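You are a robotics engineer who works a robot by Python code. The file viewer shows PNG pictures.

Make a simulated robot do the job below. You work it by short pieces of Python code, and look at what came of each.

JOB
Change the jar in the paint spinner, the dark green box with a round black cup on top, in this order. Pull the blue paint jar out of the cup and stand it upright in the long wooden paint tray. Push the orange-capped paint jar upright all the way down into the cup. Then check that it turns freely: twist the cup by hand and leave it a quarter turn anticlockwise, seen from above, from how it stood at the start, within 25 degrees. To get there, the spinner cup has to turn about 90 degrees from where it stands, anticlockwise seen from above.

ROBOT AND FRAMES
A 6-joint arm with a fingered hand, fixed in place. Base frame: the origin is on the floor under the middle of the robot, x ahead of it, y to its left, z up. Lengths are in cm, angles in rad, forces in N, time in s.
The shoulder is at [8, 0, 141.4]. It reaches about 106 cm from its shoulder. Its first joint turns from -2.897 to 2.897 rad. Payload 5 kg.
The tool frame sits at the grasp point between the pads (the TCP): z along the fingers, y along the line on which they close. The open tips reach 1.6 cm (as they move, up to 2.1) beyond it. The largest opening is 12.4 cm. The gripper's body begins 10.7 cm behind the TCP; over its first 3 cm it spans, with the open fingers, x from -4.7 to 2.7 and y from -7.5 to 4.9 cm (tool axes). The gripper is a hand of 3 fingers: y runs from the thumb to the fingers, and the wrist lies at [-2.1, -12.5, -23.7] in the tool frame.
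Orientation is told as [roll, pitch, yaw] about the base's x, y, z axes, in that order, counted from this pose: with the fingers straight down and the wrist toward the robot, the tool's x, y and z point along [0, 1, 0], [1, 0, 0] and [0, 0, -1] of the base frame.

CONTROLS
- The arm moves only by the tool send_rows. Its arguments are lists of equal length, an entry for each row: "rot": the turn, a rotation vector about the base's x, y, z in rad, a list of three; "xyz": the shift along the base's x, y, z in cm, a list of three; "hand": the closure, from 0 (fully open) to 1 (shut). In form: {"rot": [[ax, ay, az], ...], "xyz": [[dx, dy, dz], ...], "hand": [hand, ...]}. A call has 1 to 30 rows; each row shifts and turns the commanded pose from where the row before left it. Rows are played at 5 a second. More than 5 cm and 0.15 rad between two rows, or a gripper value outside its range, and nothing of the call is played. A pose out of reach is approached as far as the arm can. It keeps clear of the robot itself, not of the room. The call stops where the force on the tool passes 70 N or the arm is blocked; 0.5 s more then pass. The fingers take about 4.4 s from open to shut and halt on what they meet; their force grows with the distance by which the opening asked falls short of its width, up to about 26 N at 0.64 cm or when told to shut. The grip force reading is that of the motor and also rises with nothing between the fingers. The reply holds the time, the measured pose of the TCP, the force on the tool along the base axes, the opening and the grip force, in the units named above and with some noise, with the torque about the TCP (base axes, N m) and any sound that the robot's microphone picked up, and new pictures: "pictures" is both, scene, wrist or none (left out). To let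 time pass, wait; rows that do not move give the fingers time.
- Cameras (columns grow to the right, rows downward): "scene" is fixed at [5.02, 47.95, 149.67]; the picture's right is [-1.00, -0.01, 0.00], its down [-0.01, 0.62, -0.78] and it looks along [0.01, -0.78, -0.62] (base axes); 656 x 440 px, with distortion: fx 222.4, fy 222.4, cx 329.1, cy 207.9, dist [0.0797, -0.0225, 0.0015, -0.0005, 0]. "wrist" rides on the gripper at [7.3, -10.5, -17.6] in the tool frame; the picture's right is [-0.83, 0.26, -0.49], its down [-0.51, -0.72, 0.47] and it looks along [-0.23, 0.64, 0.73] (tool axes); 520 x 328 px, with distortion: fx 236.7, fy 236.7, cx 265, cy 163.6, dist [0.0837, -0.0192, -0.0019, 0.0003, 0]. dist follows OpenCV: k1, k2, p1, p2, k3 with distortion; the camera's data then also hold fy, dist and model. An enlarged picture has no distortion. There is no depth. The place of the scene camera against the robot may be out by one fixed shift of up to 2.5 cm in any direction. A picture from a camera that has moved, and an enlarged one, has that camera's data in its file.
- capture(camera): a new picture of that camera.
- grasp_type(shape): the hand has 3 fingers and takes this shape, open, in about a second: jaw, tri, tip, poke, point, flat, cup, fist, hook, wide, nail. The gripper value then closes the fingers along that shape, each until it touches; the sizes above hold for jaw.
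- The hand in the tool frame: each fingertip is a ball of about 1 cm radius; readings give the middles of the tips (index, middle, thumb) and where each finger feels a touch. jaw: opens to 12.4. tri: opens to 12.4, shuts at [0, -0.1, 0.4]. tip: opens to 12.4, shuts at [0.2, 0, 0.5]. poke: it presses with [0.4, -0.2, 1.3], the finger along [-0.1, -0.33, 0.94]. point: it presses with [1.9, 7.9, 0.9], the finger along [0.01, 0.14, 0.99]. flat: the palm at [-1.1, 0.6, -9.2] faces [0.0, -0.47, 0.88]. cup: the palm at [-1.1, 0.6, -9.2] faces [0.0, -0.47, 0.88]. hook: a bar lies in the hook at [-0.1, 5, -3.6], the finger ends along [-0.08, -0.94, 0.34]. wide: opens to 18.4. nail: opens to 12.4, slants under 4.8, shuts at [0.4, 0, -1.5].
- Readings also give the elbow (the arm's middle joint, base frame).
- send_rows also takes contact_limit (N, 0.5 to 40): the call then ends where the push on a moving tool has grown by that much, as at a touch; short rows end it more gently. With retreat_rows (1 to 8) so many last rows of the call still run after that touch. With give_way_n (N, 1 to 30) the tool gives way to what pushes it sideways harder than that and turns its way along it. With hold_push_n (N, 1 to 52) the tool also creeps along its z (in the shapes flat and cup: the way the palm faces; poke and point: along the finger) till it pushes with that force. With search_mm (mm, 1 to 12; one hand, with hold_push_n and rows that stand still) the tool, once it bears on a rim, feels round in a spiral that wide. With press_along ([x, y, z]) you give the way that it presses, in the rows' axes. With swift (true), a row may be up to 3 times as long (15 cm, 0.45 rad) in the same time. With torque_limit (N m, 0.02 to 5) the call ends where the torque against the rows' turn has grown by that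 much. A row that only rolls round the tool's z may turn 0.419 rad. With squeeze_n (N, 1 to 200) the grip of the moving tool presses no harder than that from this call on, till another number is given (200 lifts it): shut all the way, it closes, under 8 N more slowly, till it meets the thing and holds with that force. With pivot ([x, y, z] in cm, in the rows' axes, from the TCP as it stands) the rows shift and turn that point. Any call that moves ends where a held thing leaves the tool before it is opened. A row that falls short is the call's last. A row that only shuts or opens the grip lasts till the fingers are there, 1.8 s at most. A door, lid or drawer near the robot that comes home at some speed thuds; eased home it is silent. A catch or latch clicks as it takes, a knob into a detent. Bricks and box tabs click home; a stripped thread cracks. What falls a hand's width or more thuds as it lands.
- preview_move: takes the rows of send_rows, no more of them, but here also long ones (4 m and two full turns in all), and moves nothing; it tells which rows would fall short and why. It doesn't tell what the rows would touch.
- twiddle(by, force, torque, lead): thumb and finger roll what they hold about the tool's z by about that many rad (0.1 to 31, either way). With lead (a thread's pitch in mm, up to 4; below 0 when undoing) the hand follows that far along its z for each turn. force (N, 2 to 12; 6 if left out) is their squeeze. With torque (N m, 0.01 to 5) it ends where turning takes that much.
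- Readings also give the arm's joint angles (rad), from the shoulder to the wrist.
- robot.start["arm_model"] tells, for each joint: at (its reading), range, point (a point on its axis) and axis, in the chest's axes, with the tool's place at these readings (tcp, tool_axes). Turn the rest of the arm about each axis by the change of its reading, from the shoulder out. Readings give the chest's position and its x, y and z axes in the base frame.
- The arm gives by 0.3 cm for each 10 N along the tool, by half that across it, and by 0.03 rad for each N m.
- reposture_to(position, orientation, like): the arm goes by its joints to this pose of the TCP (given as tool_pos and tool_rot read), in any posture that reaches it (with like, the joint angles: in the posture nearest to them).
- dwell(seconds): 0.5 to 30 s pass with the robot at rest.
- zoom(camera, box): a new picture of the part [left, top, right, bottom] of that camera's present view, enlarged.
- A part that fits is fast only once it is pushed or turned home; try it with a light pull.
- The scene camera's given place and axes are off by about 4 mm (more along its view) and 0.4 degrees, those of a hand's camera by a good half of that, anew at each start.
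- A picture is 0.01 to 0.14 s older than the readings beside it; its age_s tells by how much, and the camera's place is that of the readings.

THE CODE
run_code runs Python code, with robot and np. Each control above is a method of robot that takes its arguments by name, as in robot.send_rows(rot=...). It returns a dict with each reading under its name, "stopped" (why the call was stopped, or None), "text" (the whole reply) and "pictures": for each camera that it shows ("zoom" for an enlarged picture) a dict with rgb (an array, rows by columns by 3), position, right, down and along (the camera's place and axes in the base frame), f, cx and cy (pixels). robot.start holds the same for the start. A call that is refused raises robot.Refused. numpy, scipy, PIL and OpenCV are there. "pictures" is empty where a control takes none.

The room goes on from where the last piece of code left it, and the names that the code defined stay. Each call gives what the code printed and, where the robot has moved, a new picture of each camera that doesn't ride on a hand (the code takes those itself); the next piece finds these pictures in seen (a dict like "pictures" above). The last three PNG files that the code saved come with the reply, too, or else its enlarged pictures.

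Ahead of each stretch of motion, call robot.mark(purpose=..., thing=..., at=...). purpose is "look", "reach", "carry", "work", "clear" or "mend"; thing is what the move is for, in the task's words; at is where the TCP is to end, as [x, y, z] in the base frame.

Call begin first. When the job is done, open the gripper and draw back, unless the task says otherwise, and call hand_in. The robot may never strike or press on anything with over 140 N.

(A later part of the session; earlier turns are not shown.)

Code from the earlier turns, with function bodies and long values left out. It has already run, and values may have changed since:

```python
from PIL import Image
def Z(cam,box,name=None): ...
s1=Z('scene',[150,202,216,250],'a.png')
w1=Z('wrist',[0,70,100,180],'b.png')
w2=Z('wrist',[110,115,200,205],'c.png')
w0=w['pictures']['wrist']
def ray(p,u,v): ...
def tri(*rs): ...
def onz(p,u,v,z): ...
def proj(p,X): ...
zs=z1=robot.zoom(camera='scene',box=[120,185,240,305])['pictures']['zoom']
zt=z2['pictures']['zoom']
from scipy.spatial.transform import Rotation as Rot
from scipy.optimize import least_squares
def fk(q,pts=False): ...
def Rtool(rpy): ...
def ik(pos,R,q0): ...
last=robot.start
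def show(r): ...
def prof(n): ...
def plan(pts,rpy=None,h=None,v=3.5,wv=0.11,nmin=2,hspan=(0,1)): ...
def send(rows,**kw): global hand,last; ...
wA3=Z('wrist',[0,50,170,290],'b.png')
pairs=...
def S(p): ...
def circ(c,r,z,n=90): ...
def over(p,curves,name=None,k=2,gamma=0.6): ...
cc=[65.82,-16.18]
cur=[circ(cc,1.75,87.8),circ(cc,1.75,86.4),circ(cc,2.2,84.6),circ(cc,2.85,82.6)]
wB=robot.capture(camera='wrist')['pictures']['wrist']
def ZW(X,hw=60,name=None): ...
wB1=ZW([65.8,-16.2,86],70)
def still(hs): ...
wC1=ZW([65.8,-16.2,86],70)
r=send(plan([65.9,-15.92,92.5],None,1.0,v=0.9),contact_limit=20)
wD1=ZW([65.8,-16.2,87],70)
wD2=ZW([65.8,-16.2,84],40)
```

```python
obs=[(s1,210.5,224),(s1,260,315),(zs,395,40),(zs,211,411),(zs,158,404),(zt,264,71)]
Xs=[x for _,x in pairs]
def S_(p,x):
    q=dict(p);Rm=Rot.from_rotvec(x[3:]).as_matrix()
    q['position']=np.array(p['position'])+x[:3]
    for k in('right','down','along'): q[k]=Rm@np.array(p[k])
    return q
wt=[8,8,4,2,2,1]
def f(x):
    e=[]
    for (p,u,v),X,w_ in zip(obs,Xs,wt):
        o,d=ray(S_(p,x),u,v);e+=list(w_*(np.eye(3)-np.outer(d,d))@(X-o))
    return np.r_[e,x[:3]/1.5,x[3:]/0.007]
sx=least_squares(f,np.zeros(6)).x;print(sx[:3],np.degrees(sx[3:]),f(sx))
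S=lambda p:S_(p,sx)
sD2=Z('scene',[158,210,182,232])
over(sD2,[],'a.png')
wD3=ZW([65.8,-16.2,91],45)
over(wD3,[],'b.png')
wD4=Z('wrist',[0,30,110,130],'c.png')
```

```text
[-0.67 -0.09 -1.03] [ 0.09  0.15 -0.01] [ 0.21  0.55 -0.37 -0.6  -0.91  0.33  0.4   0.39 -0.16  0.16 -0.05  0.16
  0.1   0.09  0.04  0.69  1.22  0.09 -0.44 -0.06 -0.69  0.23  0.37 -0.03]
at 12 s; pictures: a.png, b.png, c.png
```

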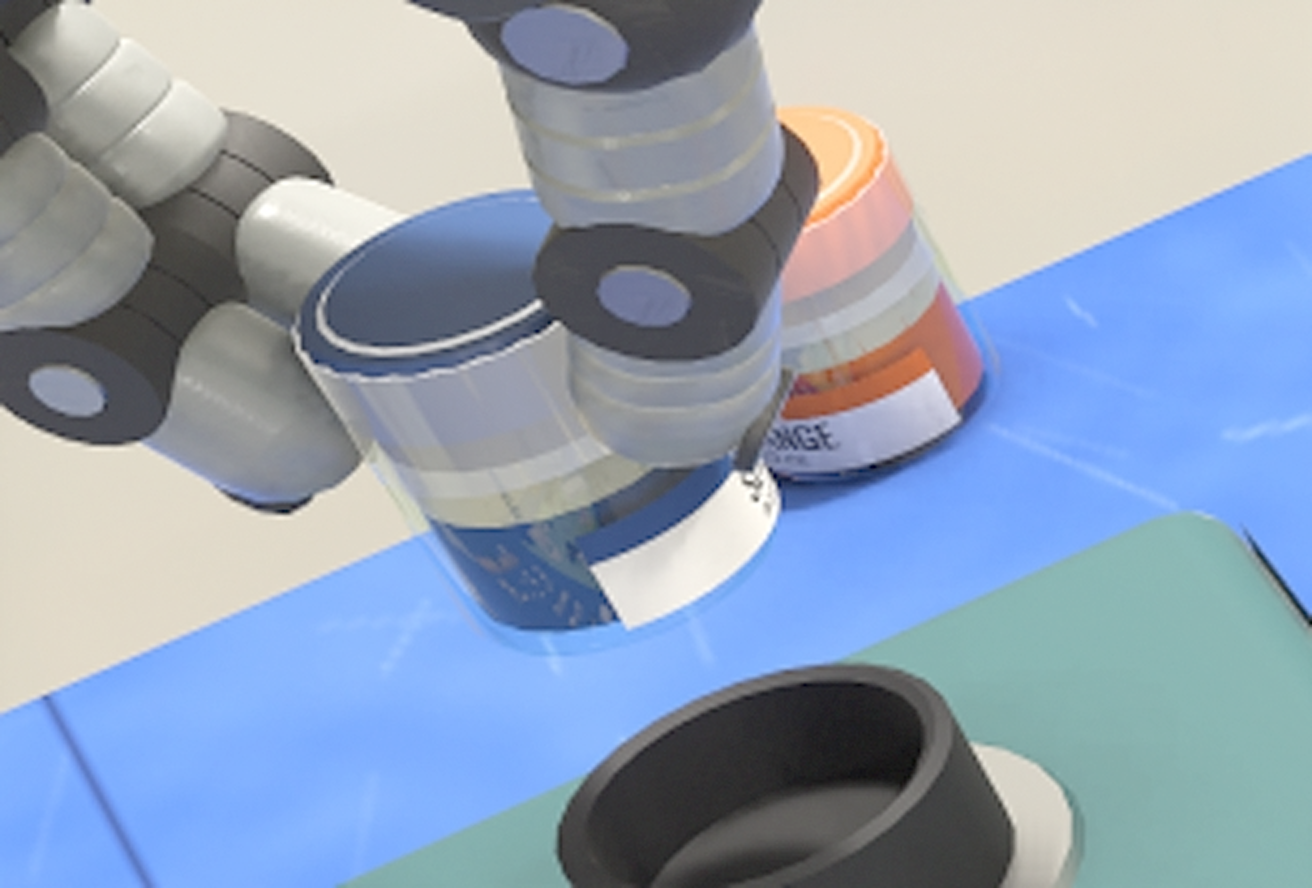

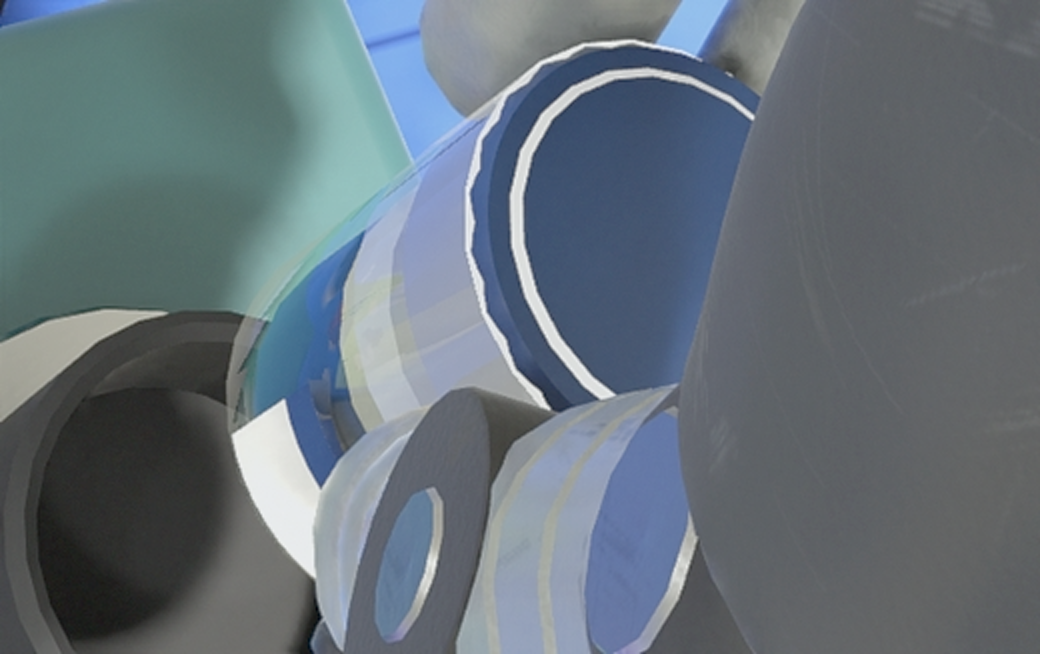

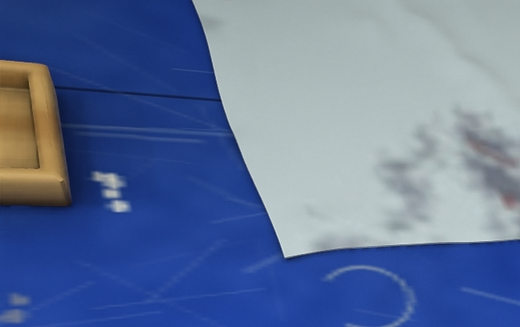

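```python
def circ3(c,a,r,n=360):
    a=a/np.linalg.norm(a);e1=np.cross(a,[0,1,0]);e1/=np.linalg.norm(e1);e2=np.cross(a,e1)
    t=np.linspace(0,2*np.pi,n);return c+r*(np.outer(np.cos(t),e1)+np.outer(np.sin(t),e2))
def half(P): return (np.array(P,float)+.5)/2-.5
def d_circ(p,P,c,a,r):
    out=[]
    C=circ3(c,a,r,720)
    for u,v in half(P):
        o,d=ray(p,u,v);D=C-o;D=D-np.outer(D@d,d)
        X=o+d*((c-o)@a)/(d@a)
        out.append(np.linalg.norm(D,axis=1).min()*np.sign(np.linalg.norm(X-c)-r))
    return out
def d_side(p,P,c,a,r):
    out=[]
    for u,v in half(P):
        o,d=ray(p,u,v);n=np.cross(d,a);n/=np.linalg.norm(n);out.append(abs((c-o)@n)-r)
    return out
def fitjar(data,c0,H=4.5,R=1.75):
    def f(x):
        c=x[:3];a=np.array([x[3],x[4],1]);a/=np.linalg.norm(a);e=[]
        for p,kind,P,sc in data:
            c1=c+(x[5:8] if sc else 0)
            if kind=='top': e+=d_circ(p,P,c1,a,R)
            elif kind=='in': e+=d_circ(p,P,c1+0.05*a,a,x[9])
            elif kind=='bot': e+=d_circ(p,P,c1-x[8]*a,a,R)
            else: e+=d_side(p,P,c1,a,R)
        return np.r_[np.array(e)/0.03,x[5:8]/0.15,(x[8]-H)/0.3,(x[9]-1.45)/0.1]
    s=least_squares(f,np.r_[c0,0,0,0,0,0,H,1.45],diff_step=None,x_scale=1,jac='3-point')
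    x=s.x;a=np.array([x[3],x[4],1]);a/=np.linalg.norm(a)
    print('top',x[:3],'axis tilt deg',np.degrees(x[3:5]),'scene off',x[5:8],'H',x[8],'bottom',x[:3]-a*x[8],'rms',np.sqrt(np.mean(s.fun**2)))
    return x[:3],a,x[8]
data=[(wD3,'top',[(700,60),(630,40),(560,54),(500,96),(468,175),(467,250),(482,320),(515,378),(542,408)],0),
(wD3,'in',[(750,115),(700,84),(640,72),(570,92),(527,150),(516,220),(528,290),(565,355),(605,393)],0),
(wD3,'side',[(470,115),(410,163),(330,228)],0),
(wD3,'bot',[(250,305),(228,360),(226,410)],0),
(S(sD2),'top',[(293,330),(320,270),(400,215),(500,190),(310,362),(380,378),(470,362),(550,330)],1),
(S(sD2),'side',[(330,400),(400,510),(460,608),(778,480)],1),
(S(sD2),'bot',[(490,642),(550,656),(630,644),(710,607),(775,540)],1)]
jc,ja,jH=fitjar(data,[66,-16.2,93])
for n,(u,v) in dict(a=(178,120),b=(262,75),c=(333,372),d=(222,444)).items(): print('tray',n,onz(S(zt),u,v,77.3))
print('green',onz(S(zt),212,219,80.8),'white',onz(S(zt),233,350,80.8))
print(tri(ray(wD4,40,168),ray(S(zt),253,87)),tri(ray(wD4,28,72),ray(S(zt),191,123)))
print(onz(wD4,72,205,75.95))
```

```text
top [ 65.72 -16.21  93.29] axis tilt deg [-0.45  1.06] scene off [0.05 0.04 0.08] H 4.605774727933741 bottom [ 65.75 -16.3   88.69] rms 0.7887642815732593
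tray a [77.79 18.5  77.3 ]
tray b [73.31 14.39 77.3 ]
tray c [51.74 35.68 77.3 ]
tray d [56.74 39.48 77.3 ]
green [65.22 27.26 80.8 ] white [57.24 35.17 80.8 ]
(array([73.84, 15.29, 76.81]), [array([-0.04, -0.01, -0.03]), array([0.04, 0.01, 0.03])]) (array([77.1 , 18.56, 76.89]), [array([-0.15, -0.04, -0.14]), array([0.15, 0.04, 0.14])])
[73.63 14.14 75.95]
at 12 s; pictures: none, as the robot has not moved
```

```python
robot.mark(purpose='carry',thing='blue paint jar',at=[71.0,21.85,80.3])
rows=plan([[70.4,17.5,89.5],[71.0,21.85,83.3]],[0,0,0],1.0,v=3.5)
r=send(rows)
wE1=ZW([70.9,21.5,79],90)
over(wE1,[],'a.png',gamma=0.8)
sE=Z('scene',[50,300,130,385])
over(sE,[],'b.png',gamma=0.8);
```

```text
{'stopped': None, 'time': 15.8, 'tool_pos': [71.11, 21.89, 83.46], 'tool_rot': [0.0, -0.001, 0.0], 'force': [-0.5, 0.0, 0.2], 'ft_torque': [0.0, 0.01, 0.0], 'gripper_width': 2.55, 'gripper_force': 13.6, 'fingertips': [[0.86, 1.93, 0.46], [-1.5, 2.2, 0.54], [0.02, -2.54, 0.24]]}
   touch [[0.52, 1.39, 0.46], [-1.21, 1.5, 0.51], [0.05, -1.67, 0.49]]
   joint angles [-0.374, 0.34, 0.0, 1.436, -0.241, -1.176, 0.398]
   joints allow a turn about the tool's z of [1.571, -1.92]
at 16 s; pictures: scene, a.png, b.png
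```

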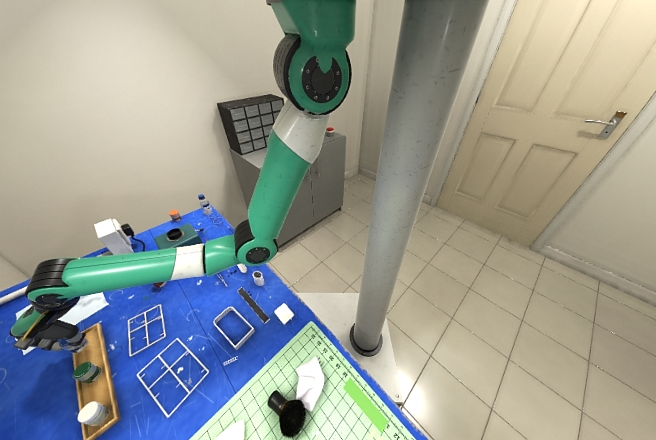

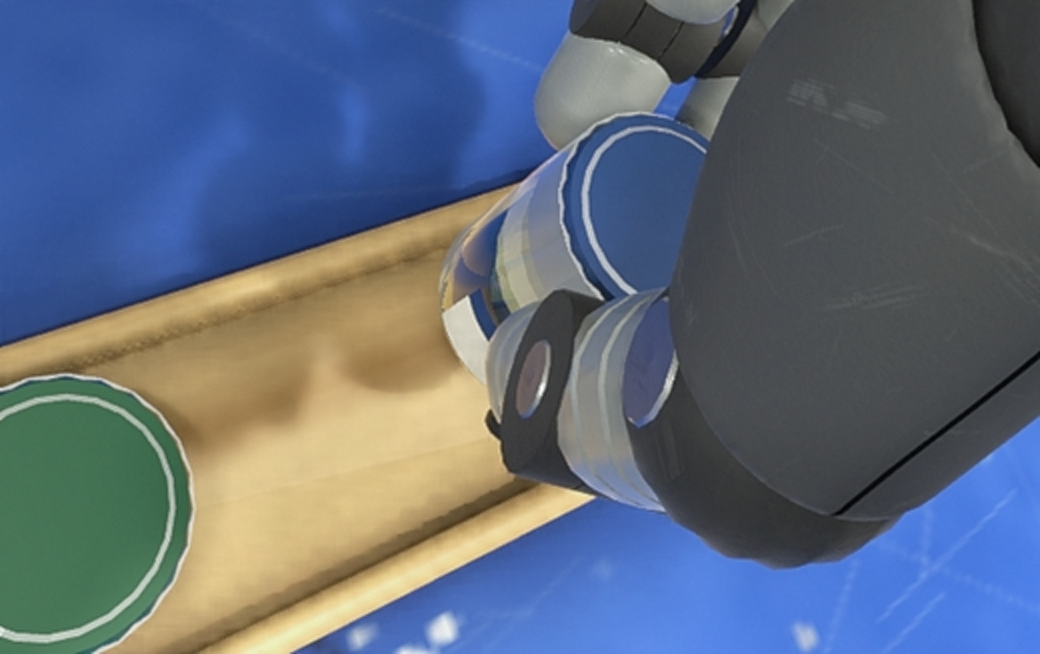

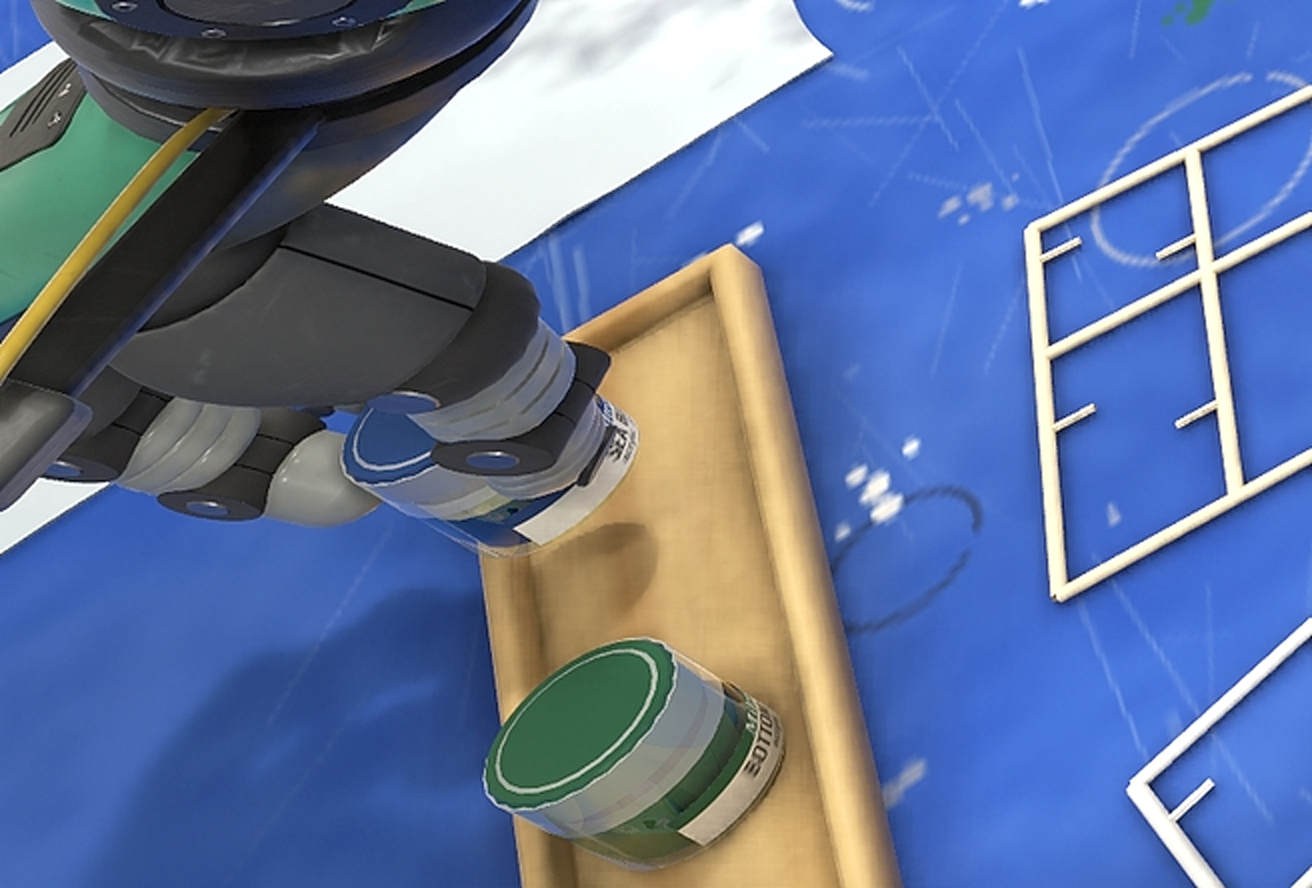

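```python
E=[onz(wE1,*half(p),76.5) for p in [(0,348),(515,184),(285,654),(595,498)]]
print(E)
d=(E[1]-E[0])/np.linalg.norm(E[1]-E[0]);n=np.array([-d[1],d[0],0]);print(d,n,[e@n for e in E])
jar=np.array(last['tool_pos'])+[-0.12,-0.35,0];print(jar@n)
print(tri(ray(wE1,*half((442,628))),ray(S(sE),*half((857,474)))))
```

```text
[array([67.72, 29.08, 76.5 ]), array([74.96, 21.82, 76.5 ]), array([65.32, 22.73, 76.5 ]), array([69.82, 18.17, 76.5 ])]
[ 0.71 -0.71  0.  ] [0.71 0.71 0.  ] [np.float64(68.4927763787002), np.float64(68.4927763787002), np.float64(62.306704265182006), np.float64(62.27183373312434)]
65.48326174174356
(array([66.8 , 19.95, 75.83]), [array([-0.  , -0.09,  0.03]), array([ 0.  ,  0.09, -0.03])])
at 16 s; pictures: none, as the robot has not moved
```

```python
dz=[0.3,0.5,0.5,0.5,0.4,0.3,0.25,0.2,0.15,0.15,0.15,0.15,0.15,0.15,0.15]
rows=dict(rot=[[0,0,0]]*len(dz),xyz=[[-0.02*(i<4),-0.02*(i<4),-z] for i,z in enumerate(dz)],hand=[1.0]*len(dz))
r=send(rows,contact_limit=2.5)
wF1=ZW([70.9,21.5,79],70)
over(wF1,[],'a.png',gamma=0.8)
sF=Z('scene',[55,315,120,380],'b.png')
```

```text
{'stopped': "stopped in row 10: the force on the tool changed by as much as was asked; the commanded pose now lies on the row's line, as far along as the tool got", 'time': 18.3, 'tool_pos': [70.96, 21.84, 80.45], 'tool_rot': [0.0, -0.001, 0.0], 'force': [0.2, 0.0, 0.8], 'ft_torque': [0.01, -0.01, 0.0], 'gripper_width': 2.5, 'gripper_force': 20.0, 'fingertips': [[0.86, 1.93, 0.46], [-1.52, 2.1, 0.38], [0.02, -2.54, 0.24]]}
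   touch [[0.47, 1.43, 0.49], [-1.2, 1.46, 0.42], [0.04, -1.64, 0.28]]
   joint angles [-0.374, 0.328, 0.0, 1.374, -0.25, -1.103, 0.417]
   joints allow a turn about the tool's z of [1.396, -1.745]
   stopped in row 10 the force on the tool changed by as much as was asked; the commanded pose now lies on the row's line, as far along as the tool got
at 18 s; pictures: scene, a.png, b.png
```

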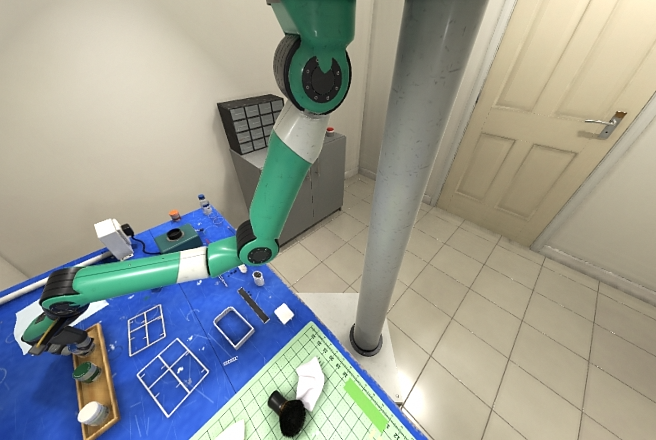

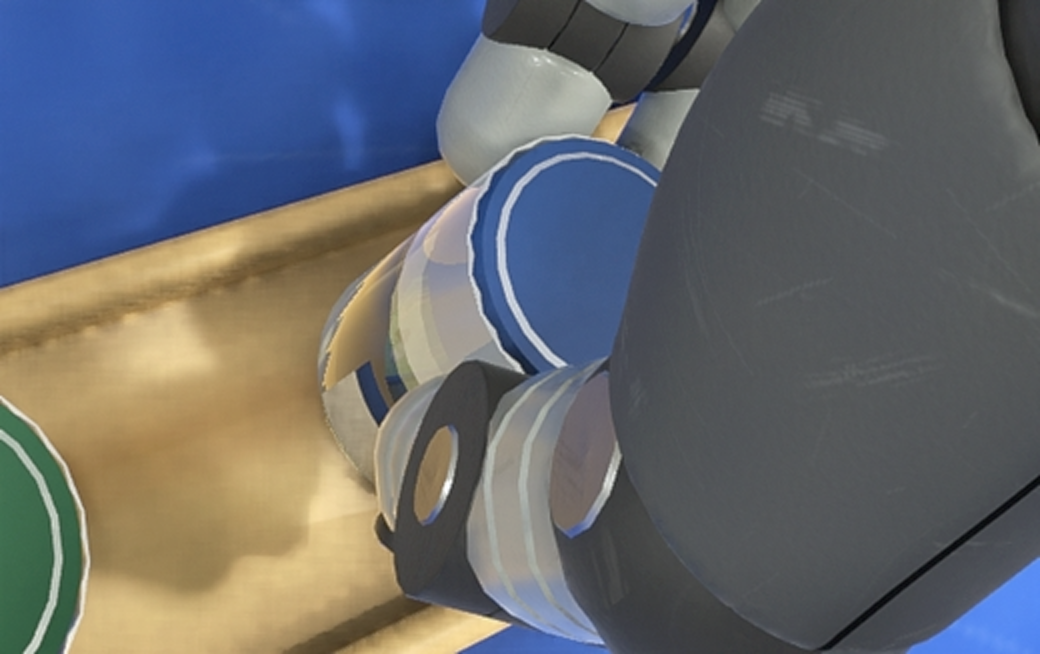

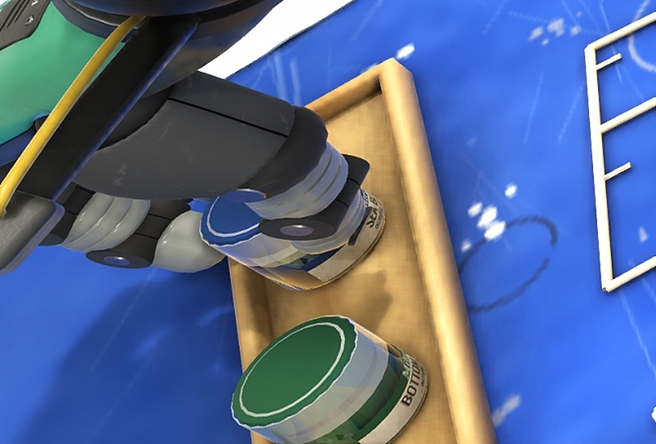

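```python
print('wall',onz(w0,195,120,0),onz(w0,240,275,0),onz(w0,160,118,0))
print('sock',tri(ray(wA3,331,68),ray(S(zs),46,168)),tri(ray(wA3,331,68),ray(S(zs),30,143)),tri(ray(wA3,345,104),ray(S(zs),46,168)),tri(ray(wA3,390,68),ray(S(zs),88,124)),sep='\n')
print(onz(w1,240,33,76),onz(w1,417,39,76))
print('plug',tri(ray(w0,116,62),ray(S(zs),133,150)))
O=tri(ray(S(s1),240,94),ray(w2,270,74));print(O, onz(w2,270,74,80.6))
print('edge',onz(w2,356,318,76),onz(w2,256,5,76))
print('box',[onz(w1,u,v,82.4) for u,v in[(196,60),(224,222)]])
```

```text
wall [157.64 -26.91   0.  ] [ 79.59 -93.26   0.  ] [143.74  -9.79   0.  ]
sock
(array([ 83.87, -10.09,  91.19]), [array([0.28, 0.05, 0.35]), array([-0.28, -0.05, -0.35])])
(array([82.09, -9.81, 94.03]), [array([0.97, 0.22, 1.2 ]), array([-0.97, -0.22, -1.2 ])])
(array([ 86.87, -13.49,  87.25]), [array([1.35, 0.5 , 1.39]), array([-1.35, -0.5 , -1.39])])
(array([ 83.39, -14.95,  93.86]), [array([-0.57,  0.08, -0.89]), array([ 0.57, -0.08,  0.89])])
[ 82.29 -12.14  76.  ] [ 91.38 -20.94  76.  ]
plug (array([ 84.69, -18.71,  85.73]), [array([0.13, 0.03, 0.14]), array([-0.13, -0.03, -0.14])])
(array([ 76.87, -33.35,  80.65]), [array([0.01, 0.  , 0.01]), array([-0.01, -0.  , -0.01])]) [ 76.93 -33.34  80.6 ]
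edge [ 67.22 -45.68  76.  ] [ 84.62 -28.59  76.  ]
box [array([ 74.02, -15.8 ,  82.4 ]), array([ 65.04, -24.35,  82.4 ])]
at 18 s; pictures: none, as the robot has not moved
```

```python
robot.mark(purpose='clear',thing='blue paint jar',at=[71.0,21.85,86])
r=send(still([0.5]))
yawO=np.radians(-30)
def tcp_for(c,yaw,z,off=(-0.32,-0.1)):
    R=Rtool([0,0,yaw]);p=np.array([c[0],c[1],z])-R@np.array([off[0],off[1],0]);return p
pO=tcp_for([76.9,-33.35],yawO,85.5)
p=last['tool_pos']
rows=plan([[p[0],p[1],92.5],[69.5,-18,94],[pO[0],pO[1],92],pO],[0,0,yawO],0.42,v=3.8)
print(len(rows['hand']),robot.preview_move(**rows)['text'])
robot.mark(purpose='reach',thing='orange-capped paint jar',at=[pO[0],pO[1],79.9])
r=send(rows)
wG=robot.capture(camera='wrist')['pictures']['wrist']
Image.fromarray(wG['rgb']).save('c.png')
wG1=ZW([76.9,-33.35,79],50)
oc=[76.9,-33.35]
over(wG1,[circ(oc,1.75,80.6),circ(oc,1.75,76)],'a.png',gamma=0.8)
sG=Z('scene',[55,315,120,380],'b.png')
```

```text
{'stopped': None, 'time': 19.8, 'tool_pos': [70.96, 21.84, 80.42], 'tool_rot': [0.0, -0.001, 0.0], 'force': [1.0, -0.2, -0.5], 'ft_torque': [0.01, 0.0, -0.01], 'gripper_width': 6.14, 'gripper_force': 0.1, 'fingertips': [[0.91, 4.07, 0.55], [-1.64, 3.99, 0.45], [0.01, -4.16, 0.38]]}
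   mean force [-0.09, -0.23, 0.33]
   joint angles [-0.374, 0.33, 0.0, 1.372, -0.248, -1.103, 0.417]
   joints allow a turn about the tool's z of [1.396, -1.745]
22 every row is in reach
fingertips at the last pose, as now bent (base frame): [[81.1, -34.4, 85.0], [79.8, -36.5, 85.0], [73.5, -31.0, 85.1]]
{'stopped': None, 'time': 24.7, 'tool_pos': [77.22, -33.18, 85.49], 'tool_rot': [-0.004, -0.001, -0.523], 'force': [-0.7, -0.5, -0.4], 'ft_torque': [0.01, -0.02, -0.02], 'gripper_width': 7.14, 'gripper_force': 0.1, 'fingertips': [[0.89, 4.45, 0.58], [-1.53, 4.5, 0.52], [-0.04, -4.71, 0.33]]}
   joint angles [0.463, 0.611, 0.0, 1.056, -0.045, -1.023, 0.07]
   joints allow a turn about the tool's z of [1.047, -0.873]
at 25 s; pictures: scene, c.png, a.png, b.png
```

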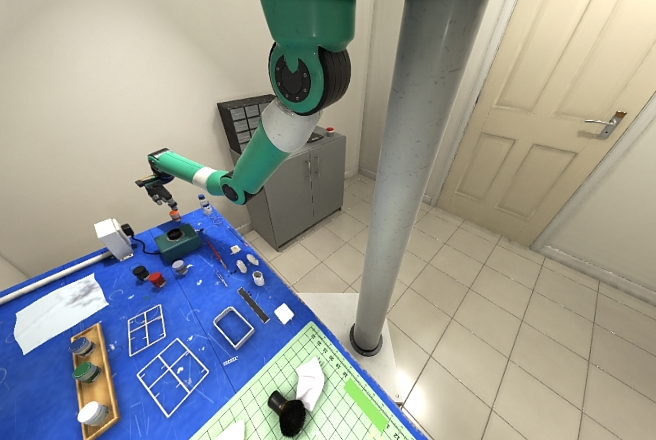

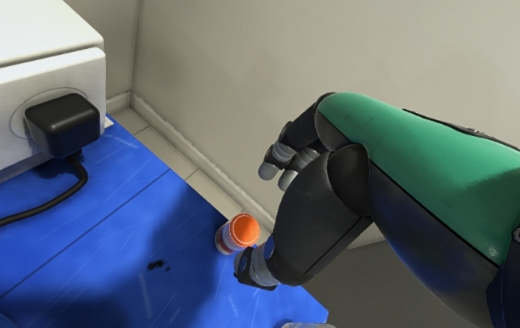

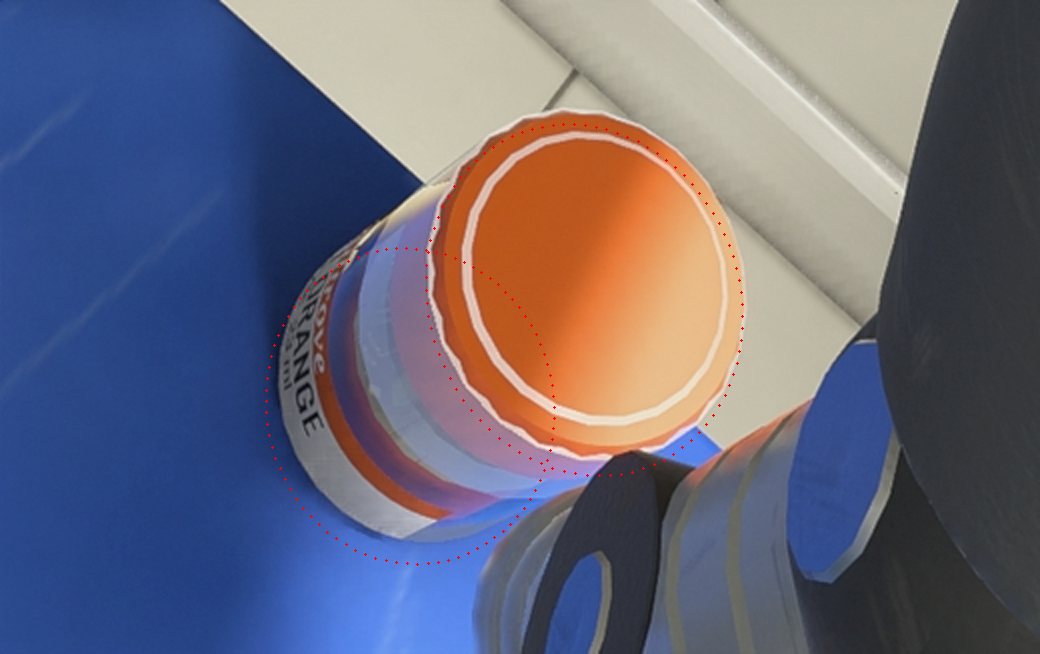

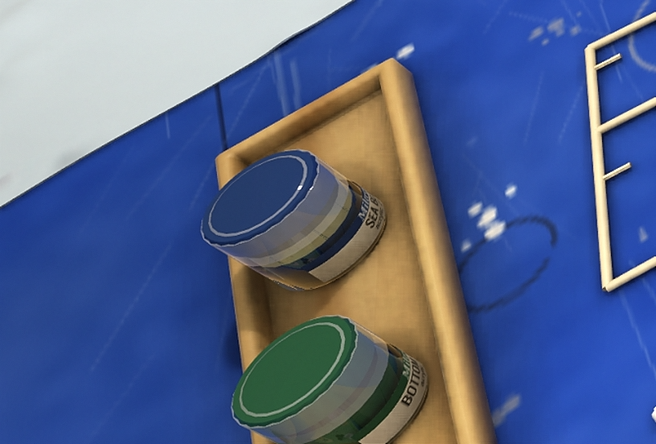

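```python
O=tri(ray(wG1,*half((587,284))),ray(w2,270,74),ray(S(s1),240,94));print(O)
oc=onz(wG1,*half((587,284)),80.65);print(oc)
pO=tcp_for(oc,yawO,80.0,off=(-0.25,-0.05));print(pO)
r=send(plan(pO,[0,0,yawO],0.58,v=1.5),contact_limit=6)
wH1=ZW([76.9,-33.35,79],70)
over(wH1,[circ(oc,1.75,80.65)],'a.png',gamma=0.7)
print(proj(wB,[65.88,-16.1,87.8]),proj(robot.capture(camera='wrist')['pictures']['wrist'],oc))
sH=Z('scene',[150,195,200,240],'b.png')
```

```text
(array([ 76.94, -33.36,  80.61]), [array([-0.06, -0.02, -0.  ]), array([ 0.02, -0.02,  0.01]), array([ 0.04,  0.04, -0.  ])])
[ 76.99 -33.32  80.65]
[ 77.16 -33.13  80.  ]
{'stopped': None, 'time': 27.7, 'tool_pos': [77.19, -33.12, 79.96], 'tool_rot': [0.005, 0.002, -0.525], 'force': [0.2, -0.8, -0.7], 'ft_torque': [-0.02, -0.02, 0.01], 'gripper_width': 4.9, 'gripper_force': 0.0, 'fingertips': [[0.79, 3.36, 0.55], [-1.64, 3.45, 0.53], [0.02, -3.21, 0.34]]}
   joint angles [0.466, 0.63, 0.0, 0.876, -0.042, -0.866, 0.075]
   joints allow a turn about the tool's z of [0.873, -0.698]
[[272.84 212.51]] [[272.09 212.35]]
at 28 s; pictures: scene, a.png, b.png
```

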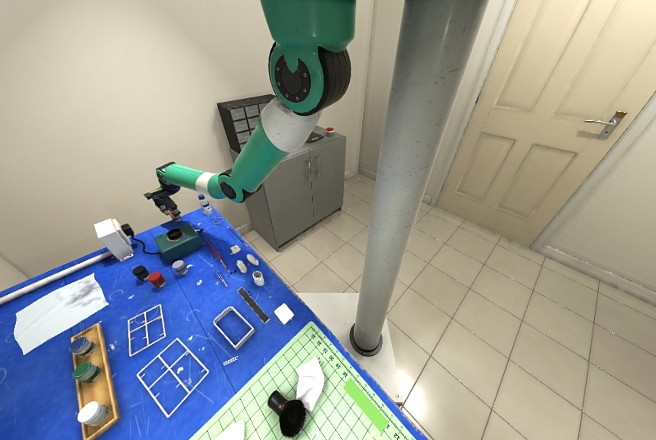

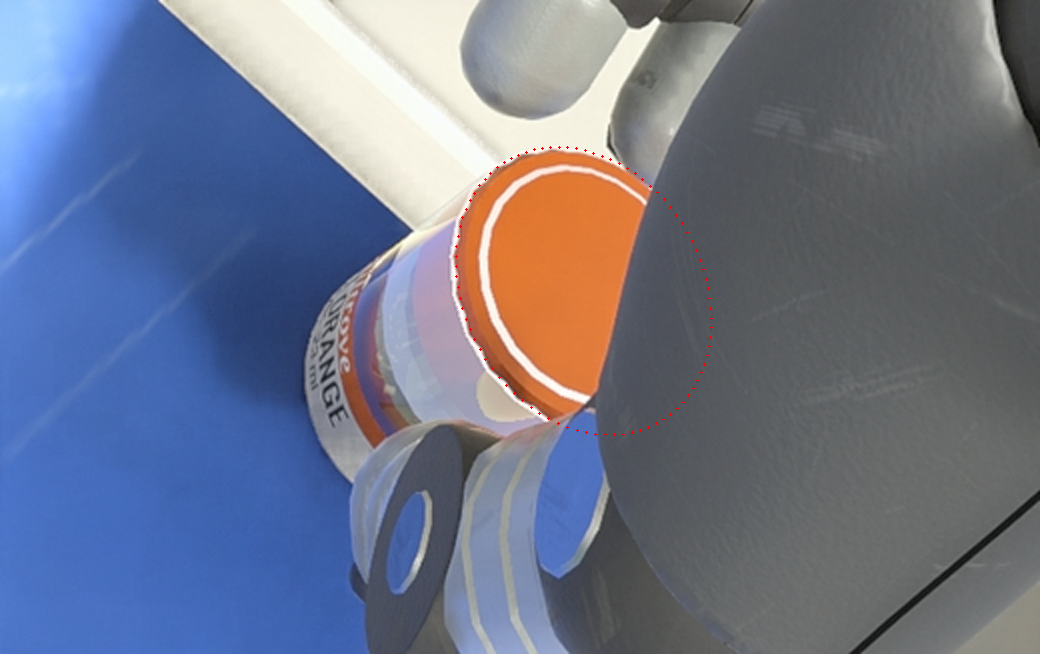

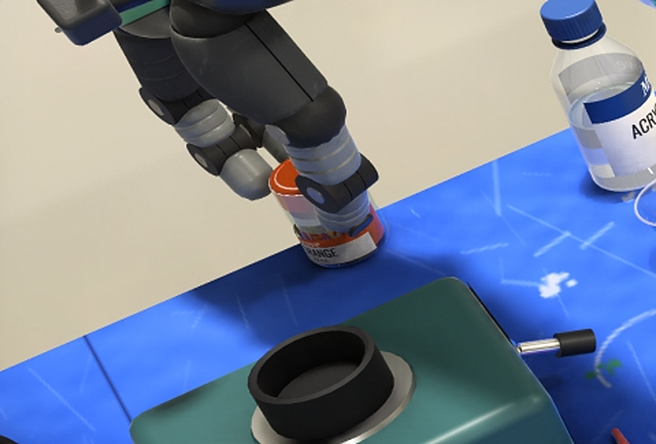

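```python
r=send(still([1.0,1.0]),squeeze_n=20)
wI1=ZW([76.9,-33.35,79],50)
over(wI1,[circ(oc,1.75,80.65)],'a.png',gamma=0.7)
sI=Z('scene',[150,195,200,240],'b.png')
# cup rim from the empty-cup picture
def fitrim(sets,c0,z0,r0):
    def f(x):
        e=[]
        for p,P in sets: e+=d_circ(p,P,x[:3],np.array([0,0,1.]),x[3])
        return np.r_[np.array(e)/0.03,(x[2]-z0)/0.3]
    s=least_squares(f,np.r_[c0,z0,r0],jac='3-point');print(s.x,np.sqrt(np.mean(s.fun**2)));return s.x
fitrim([(wD2,[(560,70),(480,78),(420,107),(360,165),(322,240),(312,320),(328,415),(365,490),(415,542),(480,578),(560,595),(620,590)]),
 (S(sD2),[(557,840),(600,775),(680,715),(780,672),(870,665),(935,690),(953,725),(930,790),(870,845)]),
 (w1,[(57,225),(80,265),(130,290),(190,294),(250,275),(275,240),(255,190)])],cc,84.8,2.2)
fitrim([(wD2,[(352,300),(356,385),(385,465),(430,515),(490,545),(555,553),(620,543),(690,510)])],cc,84.8,1.9)
```

```text
{'stopped': None, 'time': 29.9, 'tool_pos': [77.19, -33.12, 79.97], 'tool_rot': [0.004, 0.0, -0.521], 'force': [0.4, 0.2, 0.4], 'ft_torque': [-0.04, -0.03, 0.03], 'gripper_width': 2.62, 'gripper_force': 13.4, 'fingertips': [[0.88, 1.86, 0.5], [-1.58, 2.2, 0.49], [0.1, -2.47, 0.33]]}
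   mean force [0.01, -0.06, 0.19]
   touch [[0.29, 1.4, 0.5], [-1.42, 1.49, 0.41], [-0.15, -1.75, 0.36]]
   joint angles [0.466, 0.63, 0.0, 0.878, -0.042, -0.866, 0.075]
   joints allow a turn about the tool's z of [0.873, -0.698]
[ 65.8  -16.25  84.76   2.25] 1.3286912783776694
[ 65.61 -16.17  84.83   1.85] 1.0453588982859765
at 30 s; pictures: scene, a.png, b.png
```

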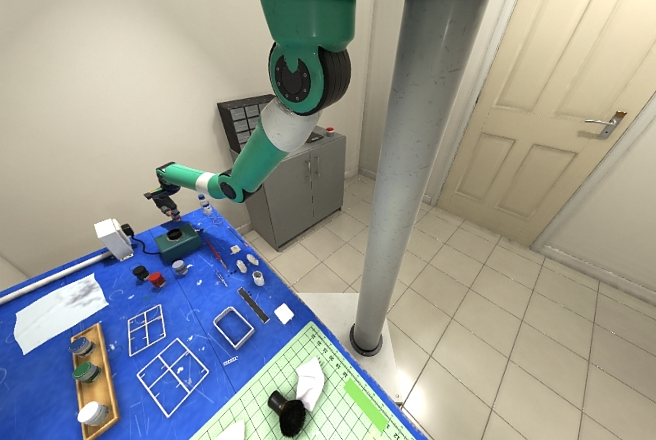

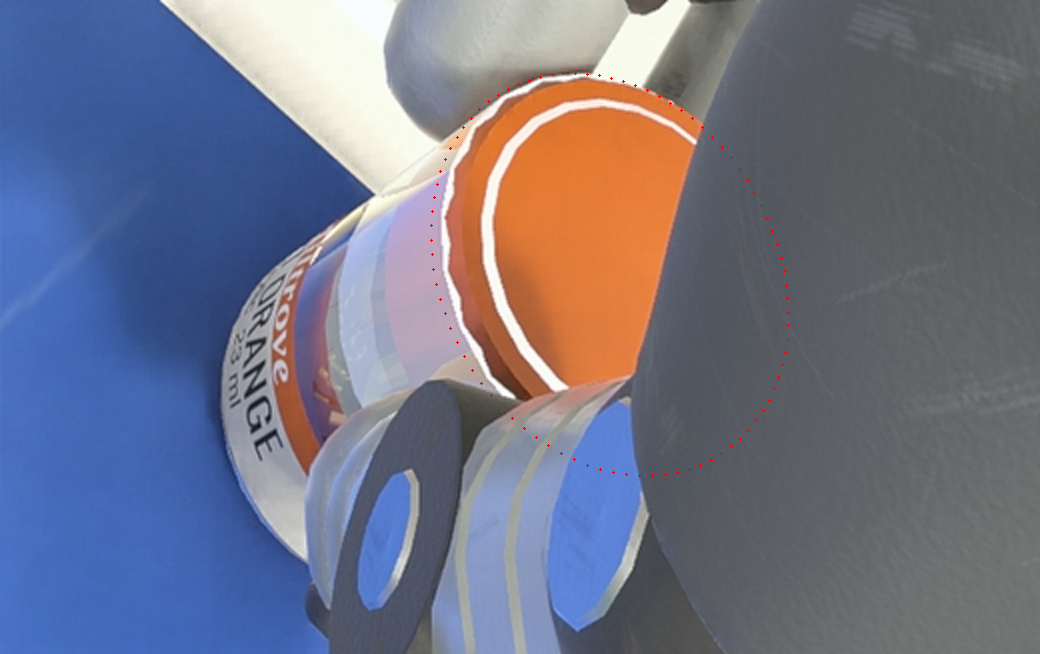

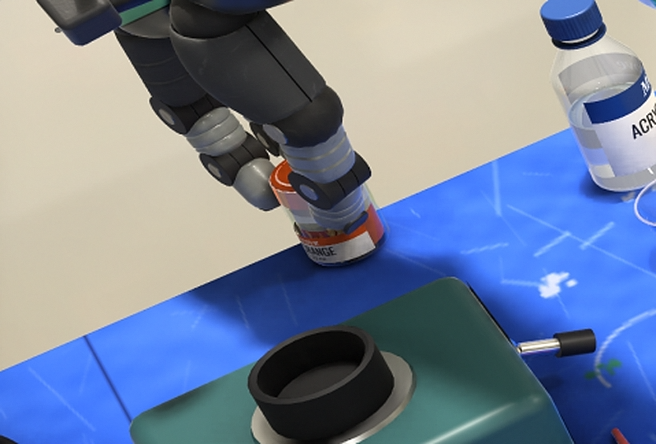

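```python
cc=np.array([65.8,-16.2]);yawC=np.radians(-40)
pC=tcp_for(cc,yawC,90.0,off=(-0.32,-0.05))
robot.mark(purpose='carry',thing='orange-capped paint jar',at=[pC[0],pC[1],87.1])
p=last['tool_pos']
rows=plan([[p[0],p[1],92.5],[pC[0]+0.5,pC[1]-0.8,92.3],pC],[0,0,yawC],1.0,v=3.0)
print(len(rows['hand']),robot.preview_move(**rows)['text'])
r=send(rows)
wJ1=ZW([65.8,-16.2,87],50)
over(wJ1,[],'a.png',gamma=0.6)
sJ=Z('scene',[160,217,190,243])
over(sJ,[],'b.png',gamma=0.6);
```

```text
14 every row is in reach
fingertips at the last pose, as now bent (base frame): [[67.9, -16.5, 89.5], [66.6, -18.6, 89.5], [64.1, -14.3, 89.7]]
{'stopped': None, 'time': 33.1, 'tool_pos': [65.72, -16.09, 90.16], 'tool_rot': [0.0, 0.004, -0.7], 'force': [0.5, 0.0, 0.2], 'ft_torque': [0.03, 0.03, -0.03], 'gripper_width': 2.37, 'gripper_force': 19.6, 'fingertips': [[0.8, 1.89, 0.51], [-1.46, 2.24, 0.49], [0.09, -2.37, 0.31]]}
   touch [[0.46, 1.43, 0.46], [-1.31, 1.46, 0.43], [-0.12, -1.72, 0.37]]
   joint angles [0.202, 0.222, 0.0, 1.791, -0.293, -1.435, 0.45]
   joints allow a turn about the tool's z of [1.222, -2.443]
at 33 s; pictures: scene, a.png, b.png
```

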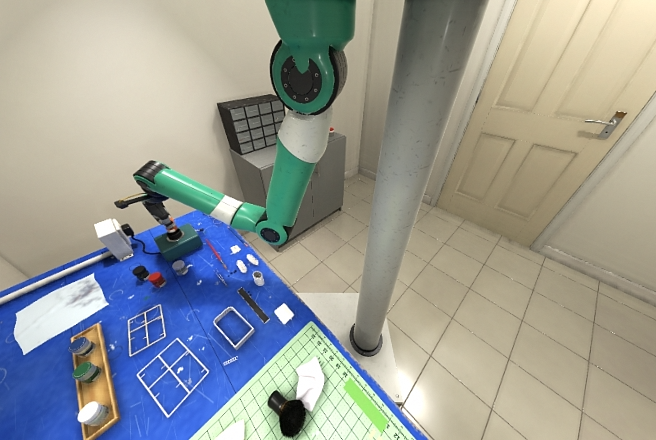

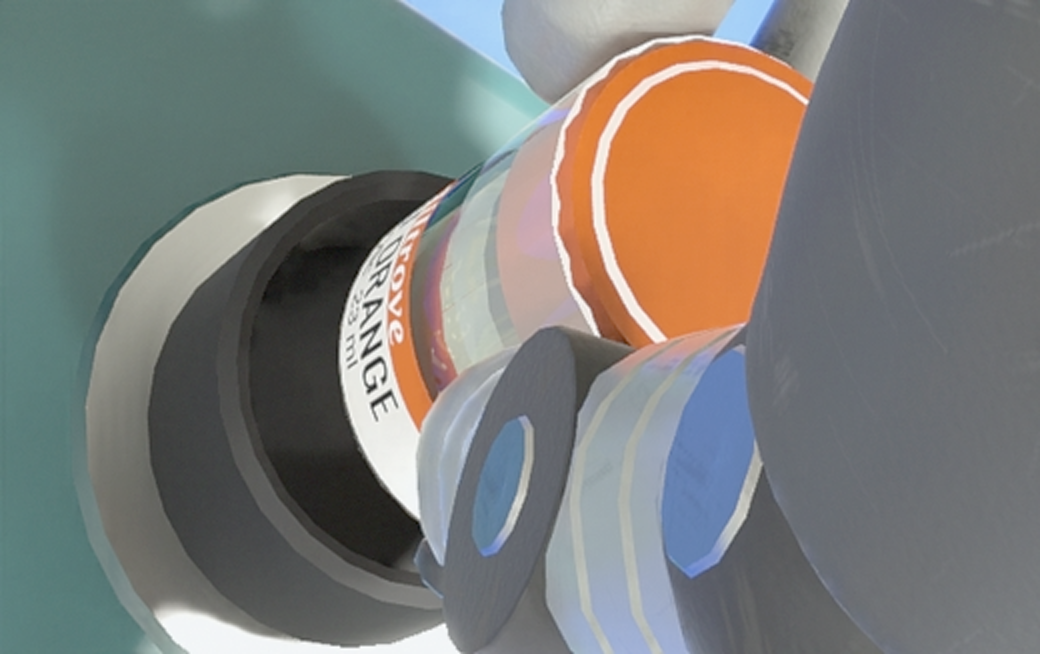

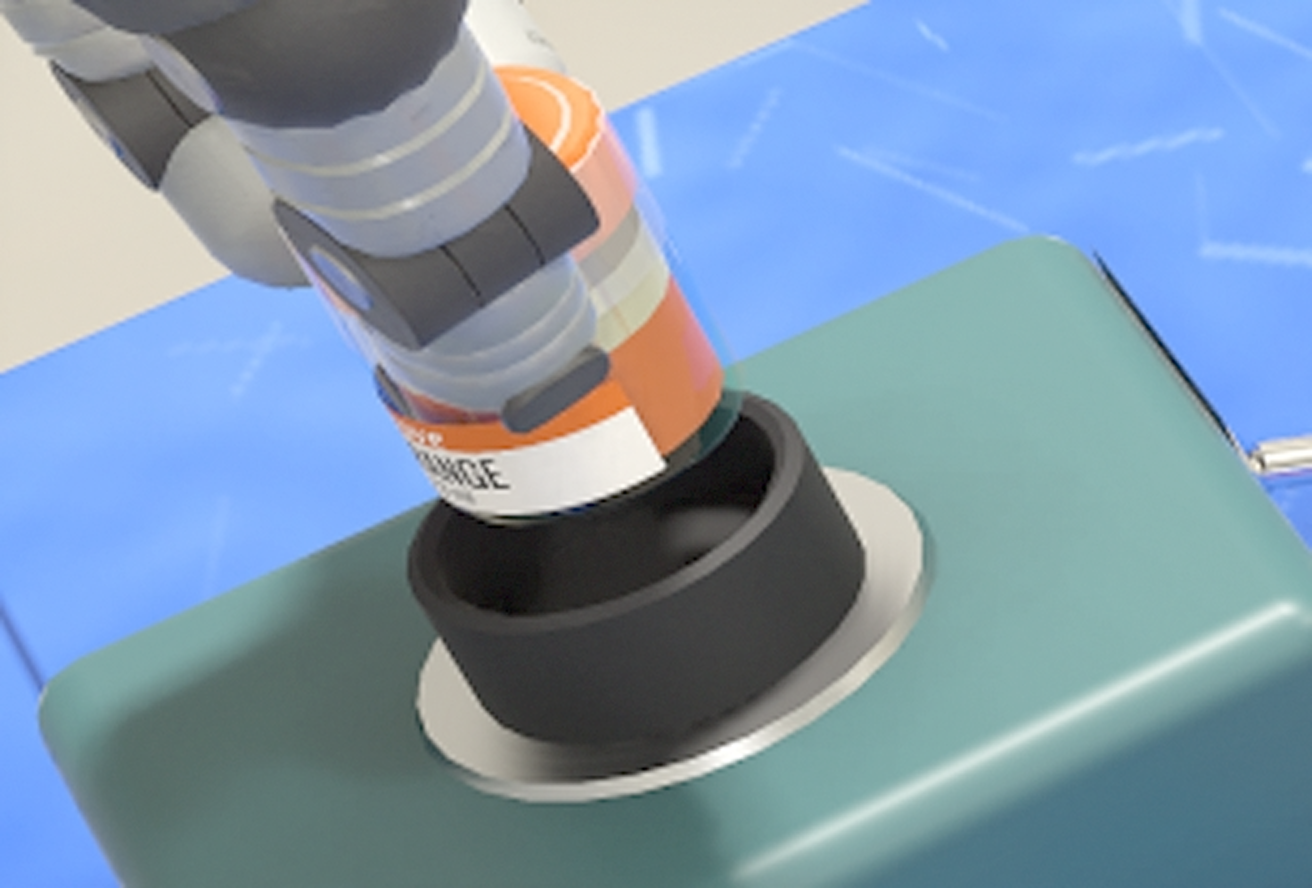

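```python
rimW=[(440,177),(395,170),(350,176),(305,198),(262,238),(231,290),(217,350),(221,415),(242,480),(280,540),(330,582),(385,604),(435,608)]
rimS=[(408,565),(420,525),(420,600),(470,630),(560,635),(650,608),(740,560),(795,495),(806,450),(790,412),(755,392)]
print('rim wrist');rw=fitrim([(wJ1,rimW)],cc,84.76,2.2)
print('rim scene');rs=fitrim([(S(sJ),rimS)],cc,84.76,2.2)
print('rim both');rb=fitrim([(wJ1,rimW),(S(sJ),rimS)],cc,84.76,2.2)
data=[(wJ1,'top',[(750,47),(700,36),(650,45),(610,68),(578,98),(556,160),(553,215),(565,280),(596,334)],0),
(wJ1,'in',[(805,101),(765,73),(710,64),(660,77),(620,112),(599,170),(603,235),(625,295),(660,338)],0),
(wJ1,'side',[(548,108),(500,147),(455,183)],0),
(wJ1,'bot',[(370,255),(346,300),(338,350),(346,415),(375,475),(415,518)],0),
(S(sJ),'top',[(510,66),(560,72),(595,93),(604,120),(585,160)],1),
(S(sJ),'side',[(640,180),(720,325),(325,310),(410,445)],1),
(S(sJ),'bot',[(450,507),(510,526),(580,515),(660,482),(720,440),(743,400)],1)]
jc,ja,jH=fitjar(data,[65.8,-16.2,90.8],H=4.6)
```

```text
rim wrist
[ 66.01 -16.22  84.77   2.24] 0.4732005262928718
rim scene
[ 65.83 -16.27  84.77   2.27] 0.6534239418132991
rim both
[ 66.   -16.39  84.59   2.29] 1.2223591112206458
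top [ 65.68 -16.34  90.6 ] axis tilt deg [-0.59  0.35] scene off [-0.15 -0.04  0.04] H 4.529123327456032 bottom [ 65.73 -16.37  86.07] rms 0.8178196046113384
at 33 s; pictures: none, as the robot has not moved
```

```python
robot.mark(purpose='work',thing='orange-capped paint jar',at=[66.0,-15.99,87.1])
dz=[0.2,0.35,0.35,0.3,0.25,0.25,0.25,0.25,0.25,0.2,0.2,0.15,0.15,0.15,0.15,0.15]
rows=dict(rot=[[0,0,0]]*len(dz),xyz=[[0.14*(i<2),0.05*(i<2),-z] for i,z in enumerate(dz)],hand=[1.0]*len(dz))
r=send(rows,contact_limit=8)
wK1=ZW([65.8,-16.2,86],50)
over(wK1,[],'a.png',gamma=0.6)
sK=Z('scene',[160,217,190,243])
over(sK,[],'b.png',gamma=0.6);
```

```text
{'stopped': "stopped in row 15: the force on the tool changed by as much as was asked; the commanded pose now lies on the row's line, as far along as the tool got", 'time': 36.6, 'tool_pos': [66.06, -15.88, 87.26], 'tool_rot': [0.0, 0.004, -0.7], 'force': [0.0, 0.5, 1.5], 'ft_torque': [0.01, 0.01, -0.01], 'gripper_width': 2.52, 'gripper_force': 20.5, 'fingertips': [[0.88, 1.76, 0.4], [-1.56, 2.12, 0.38], [0.05, -2.51, 0.29]]}
   touch [[0.35, 1.28, 0.42], [-1.52, 1.37, 0.35], [-0.12, -1.87, 0.26]]
   joint angles [0.197, 0.208, 0.0, 1.728, -0.3, -1.363, 0.476]
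   joints allow a turn about the tool's z of [1.396, -3.142]
   stopped in row 15 the force on the tool changed by as much as was asked; the commanded pose now lies on the row's line, as far along as the tool got
at 37 s; pictures: scene, a.png, b.png
```

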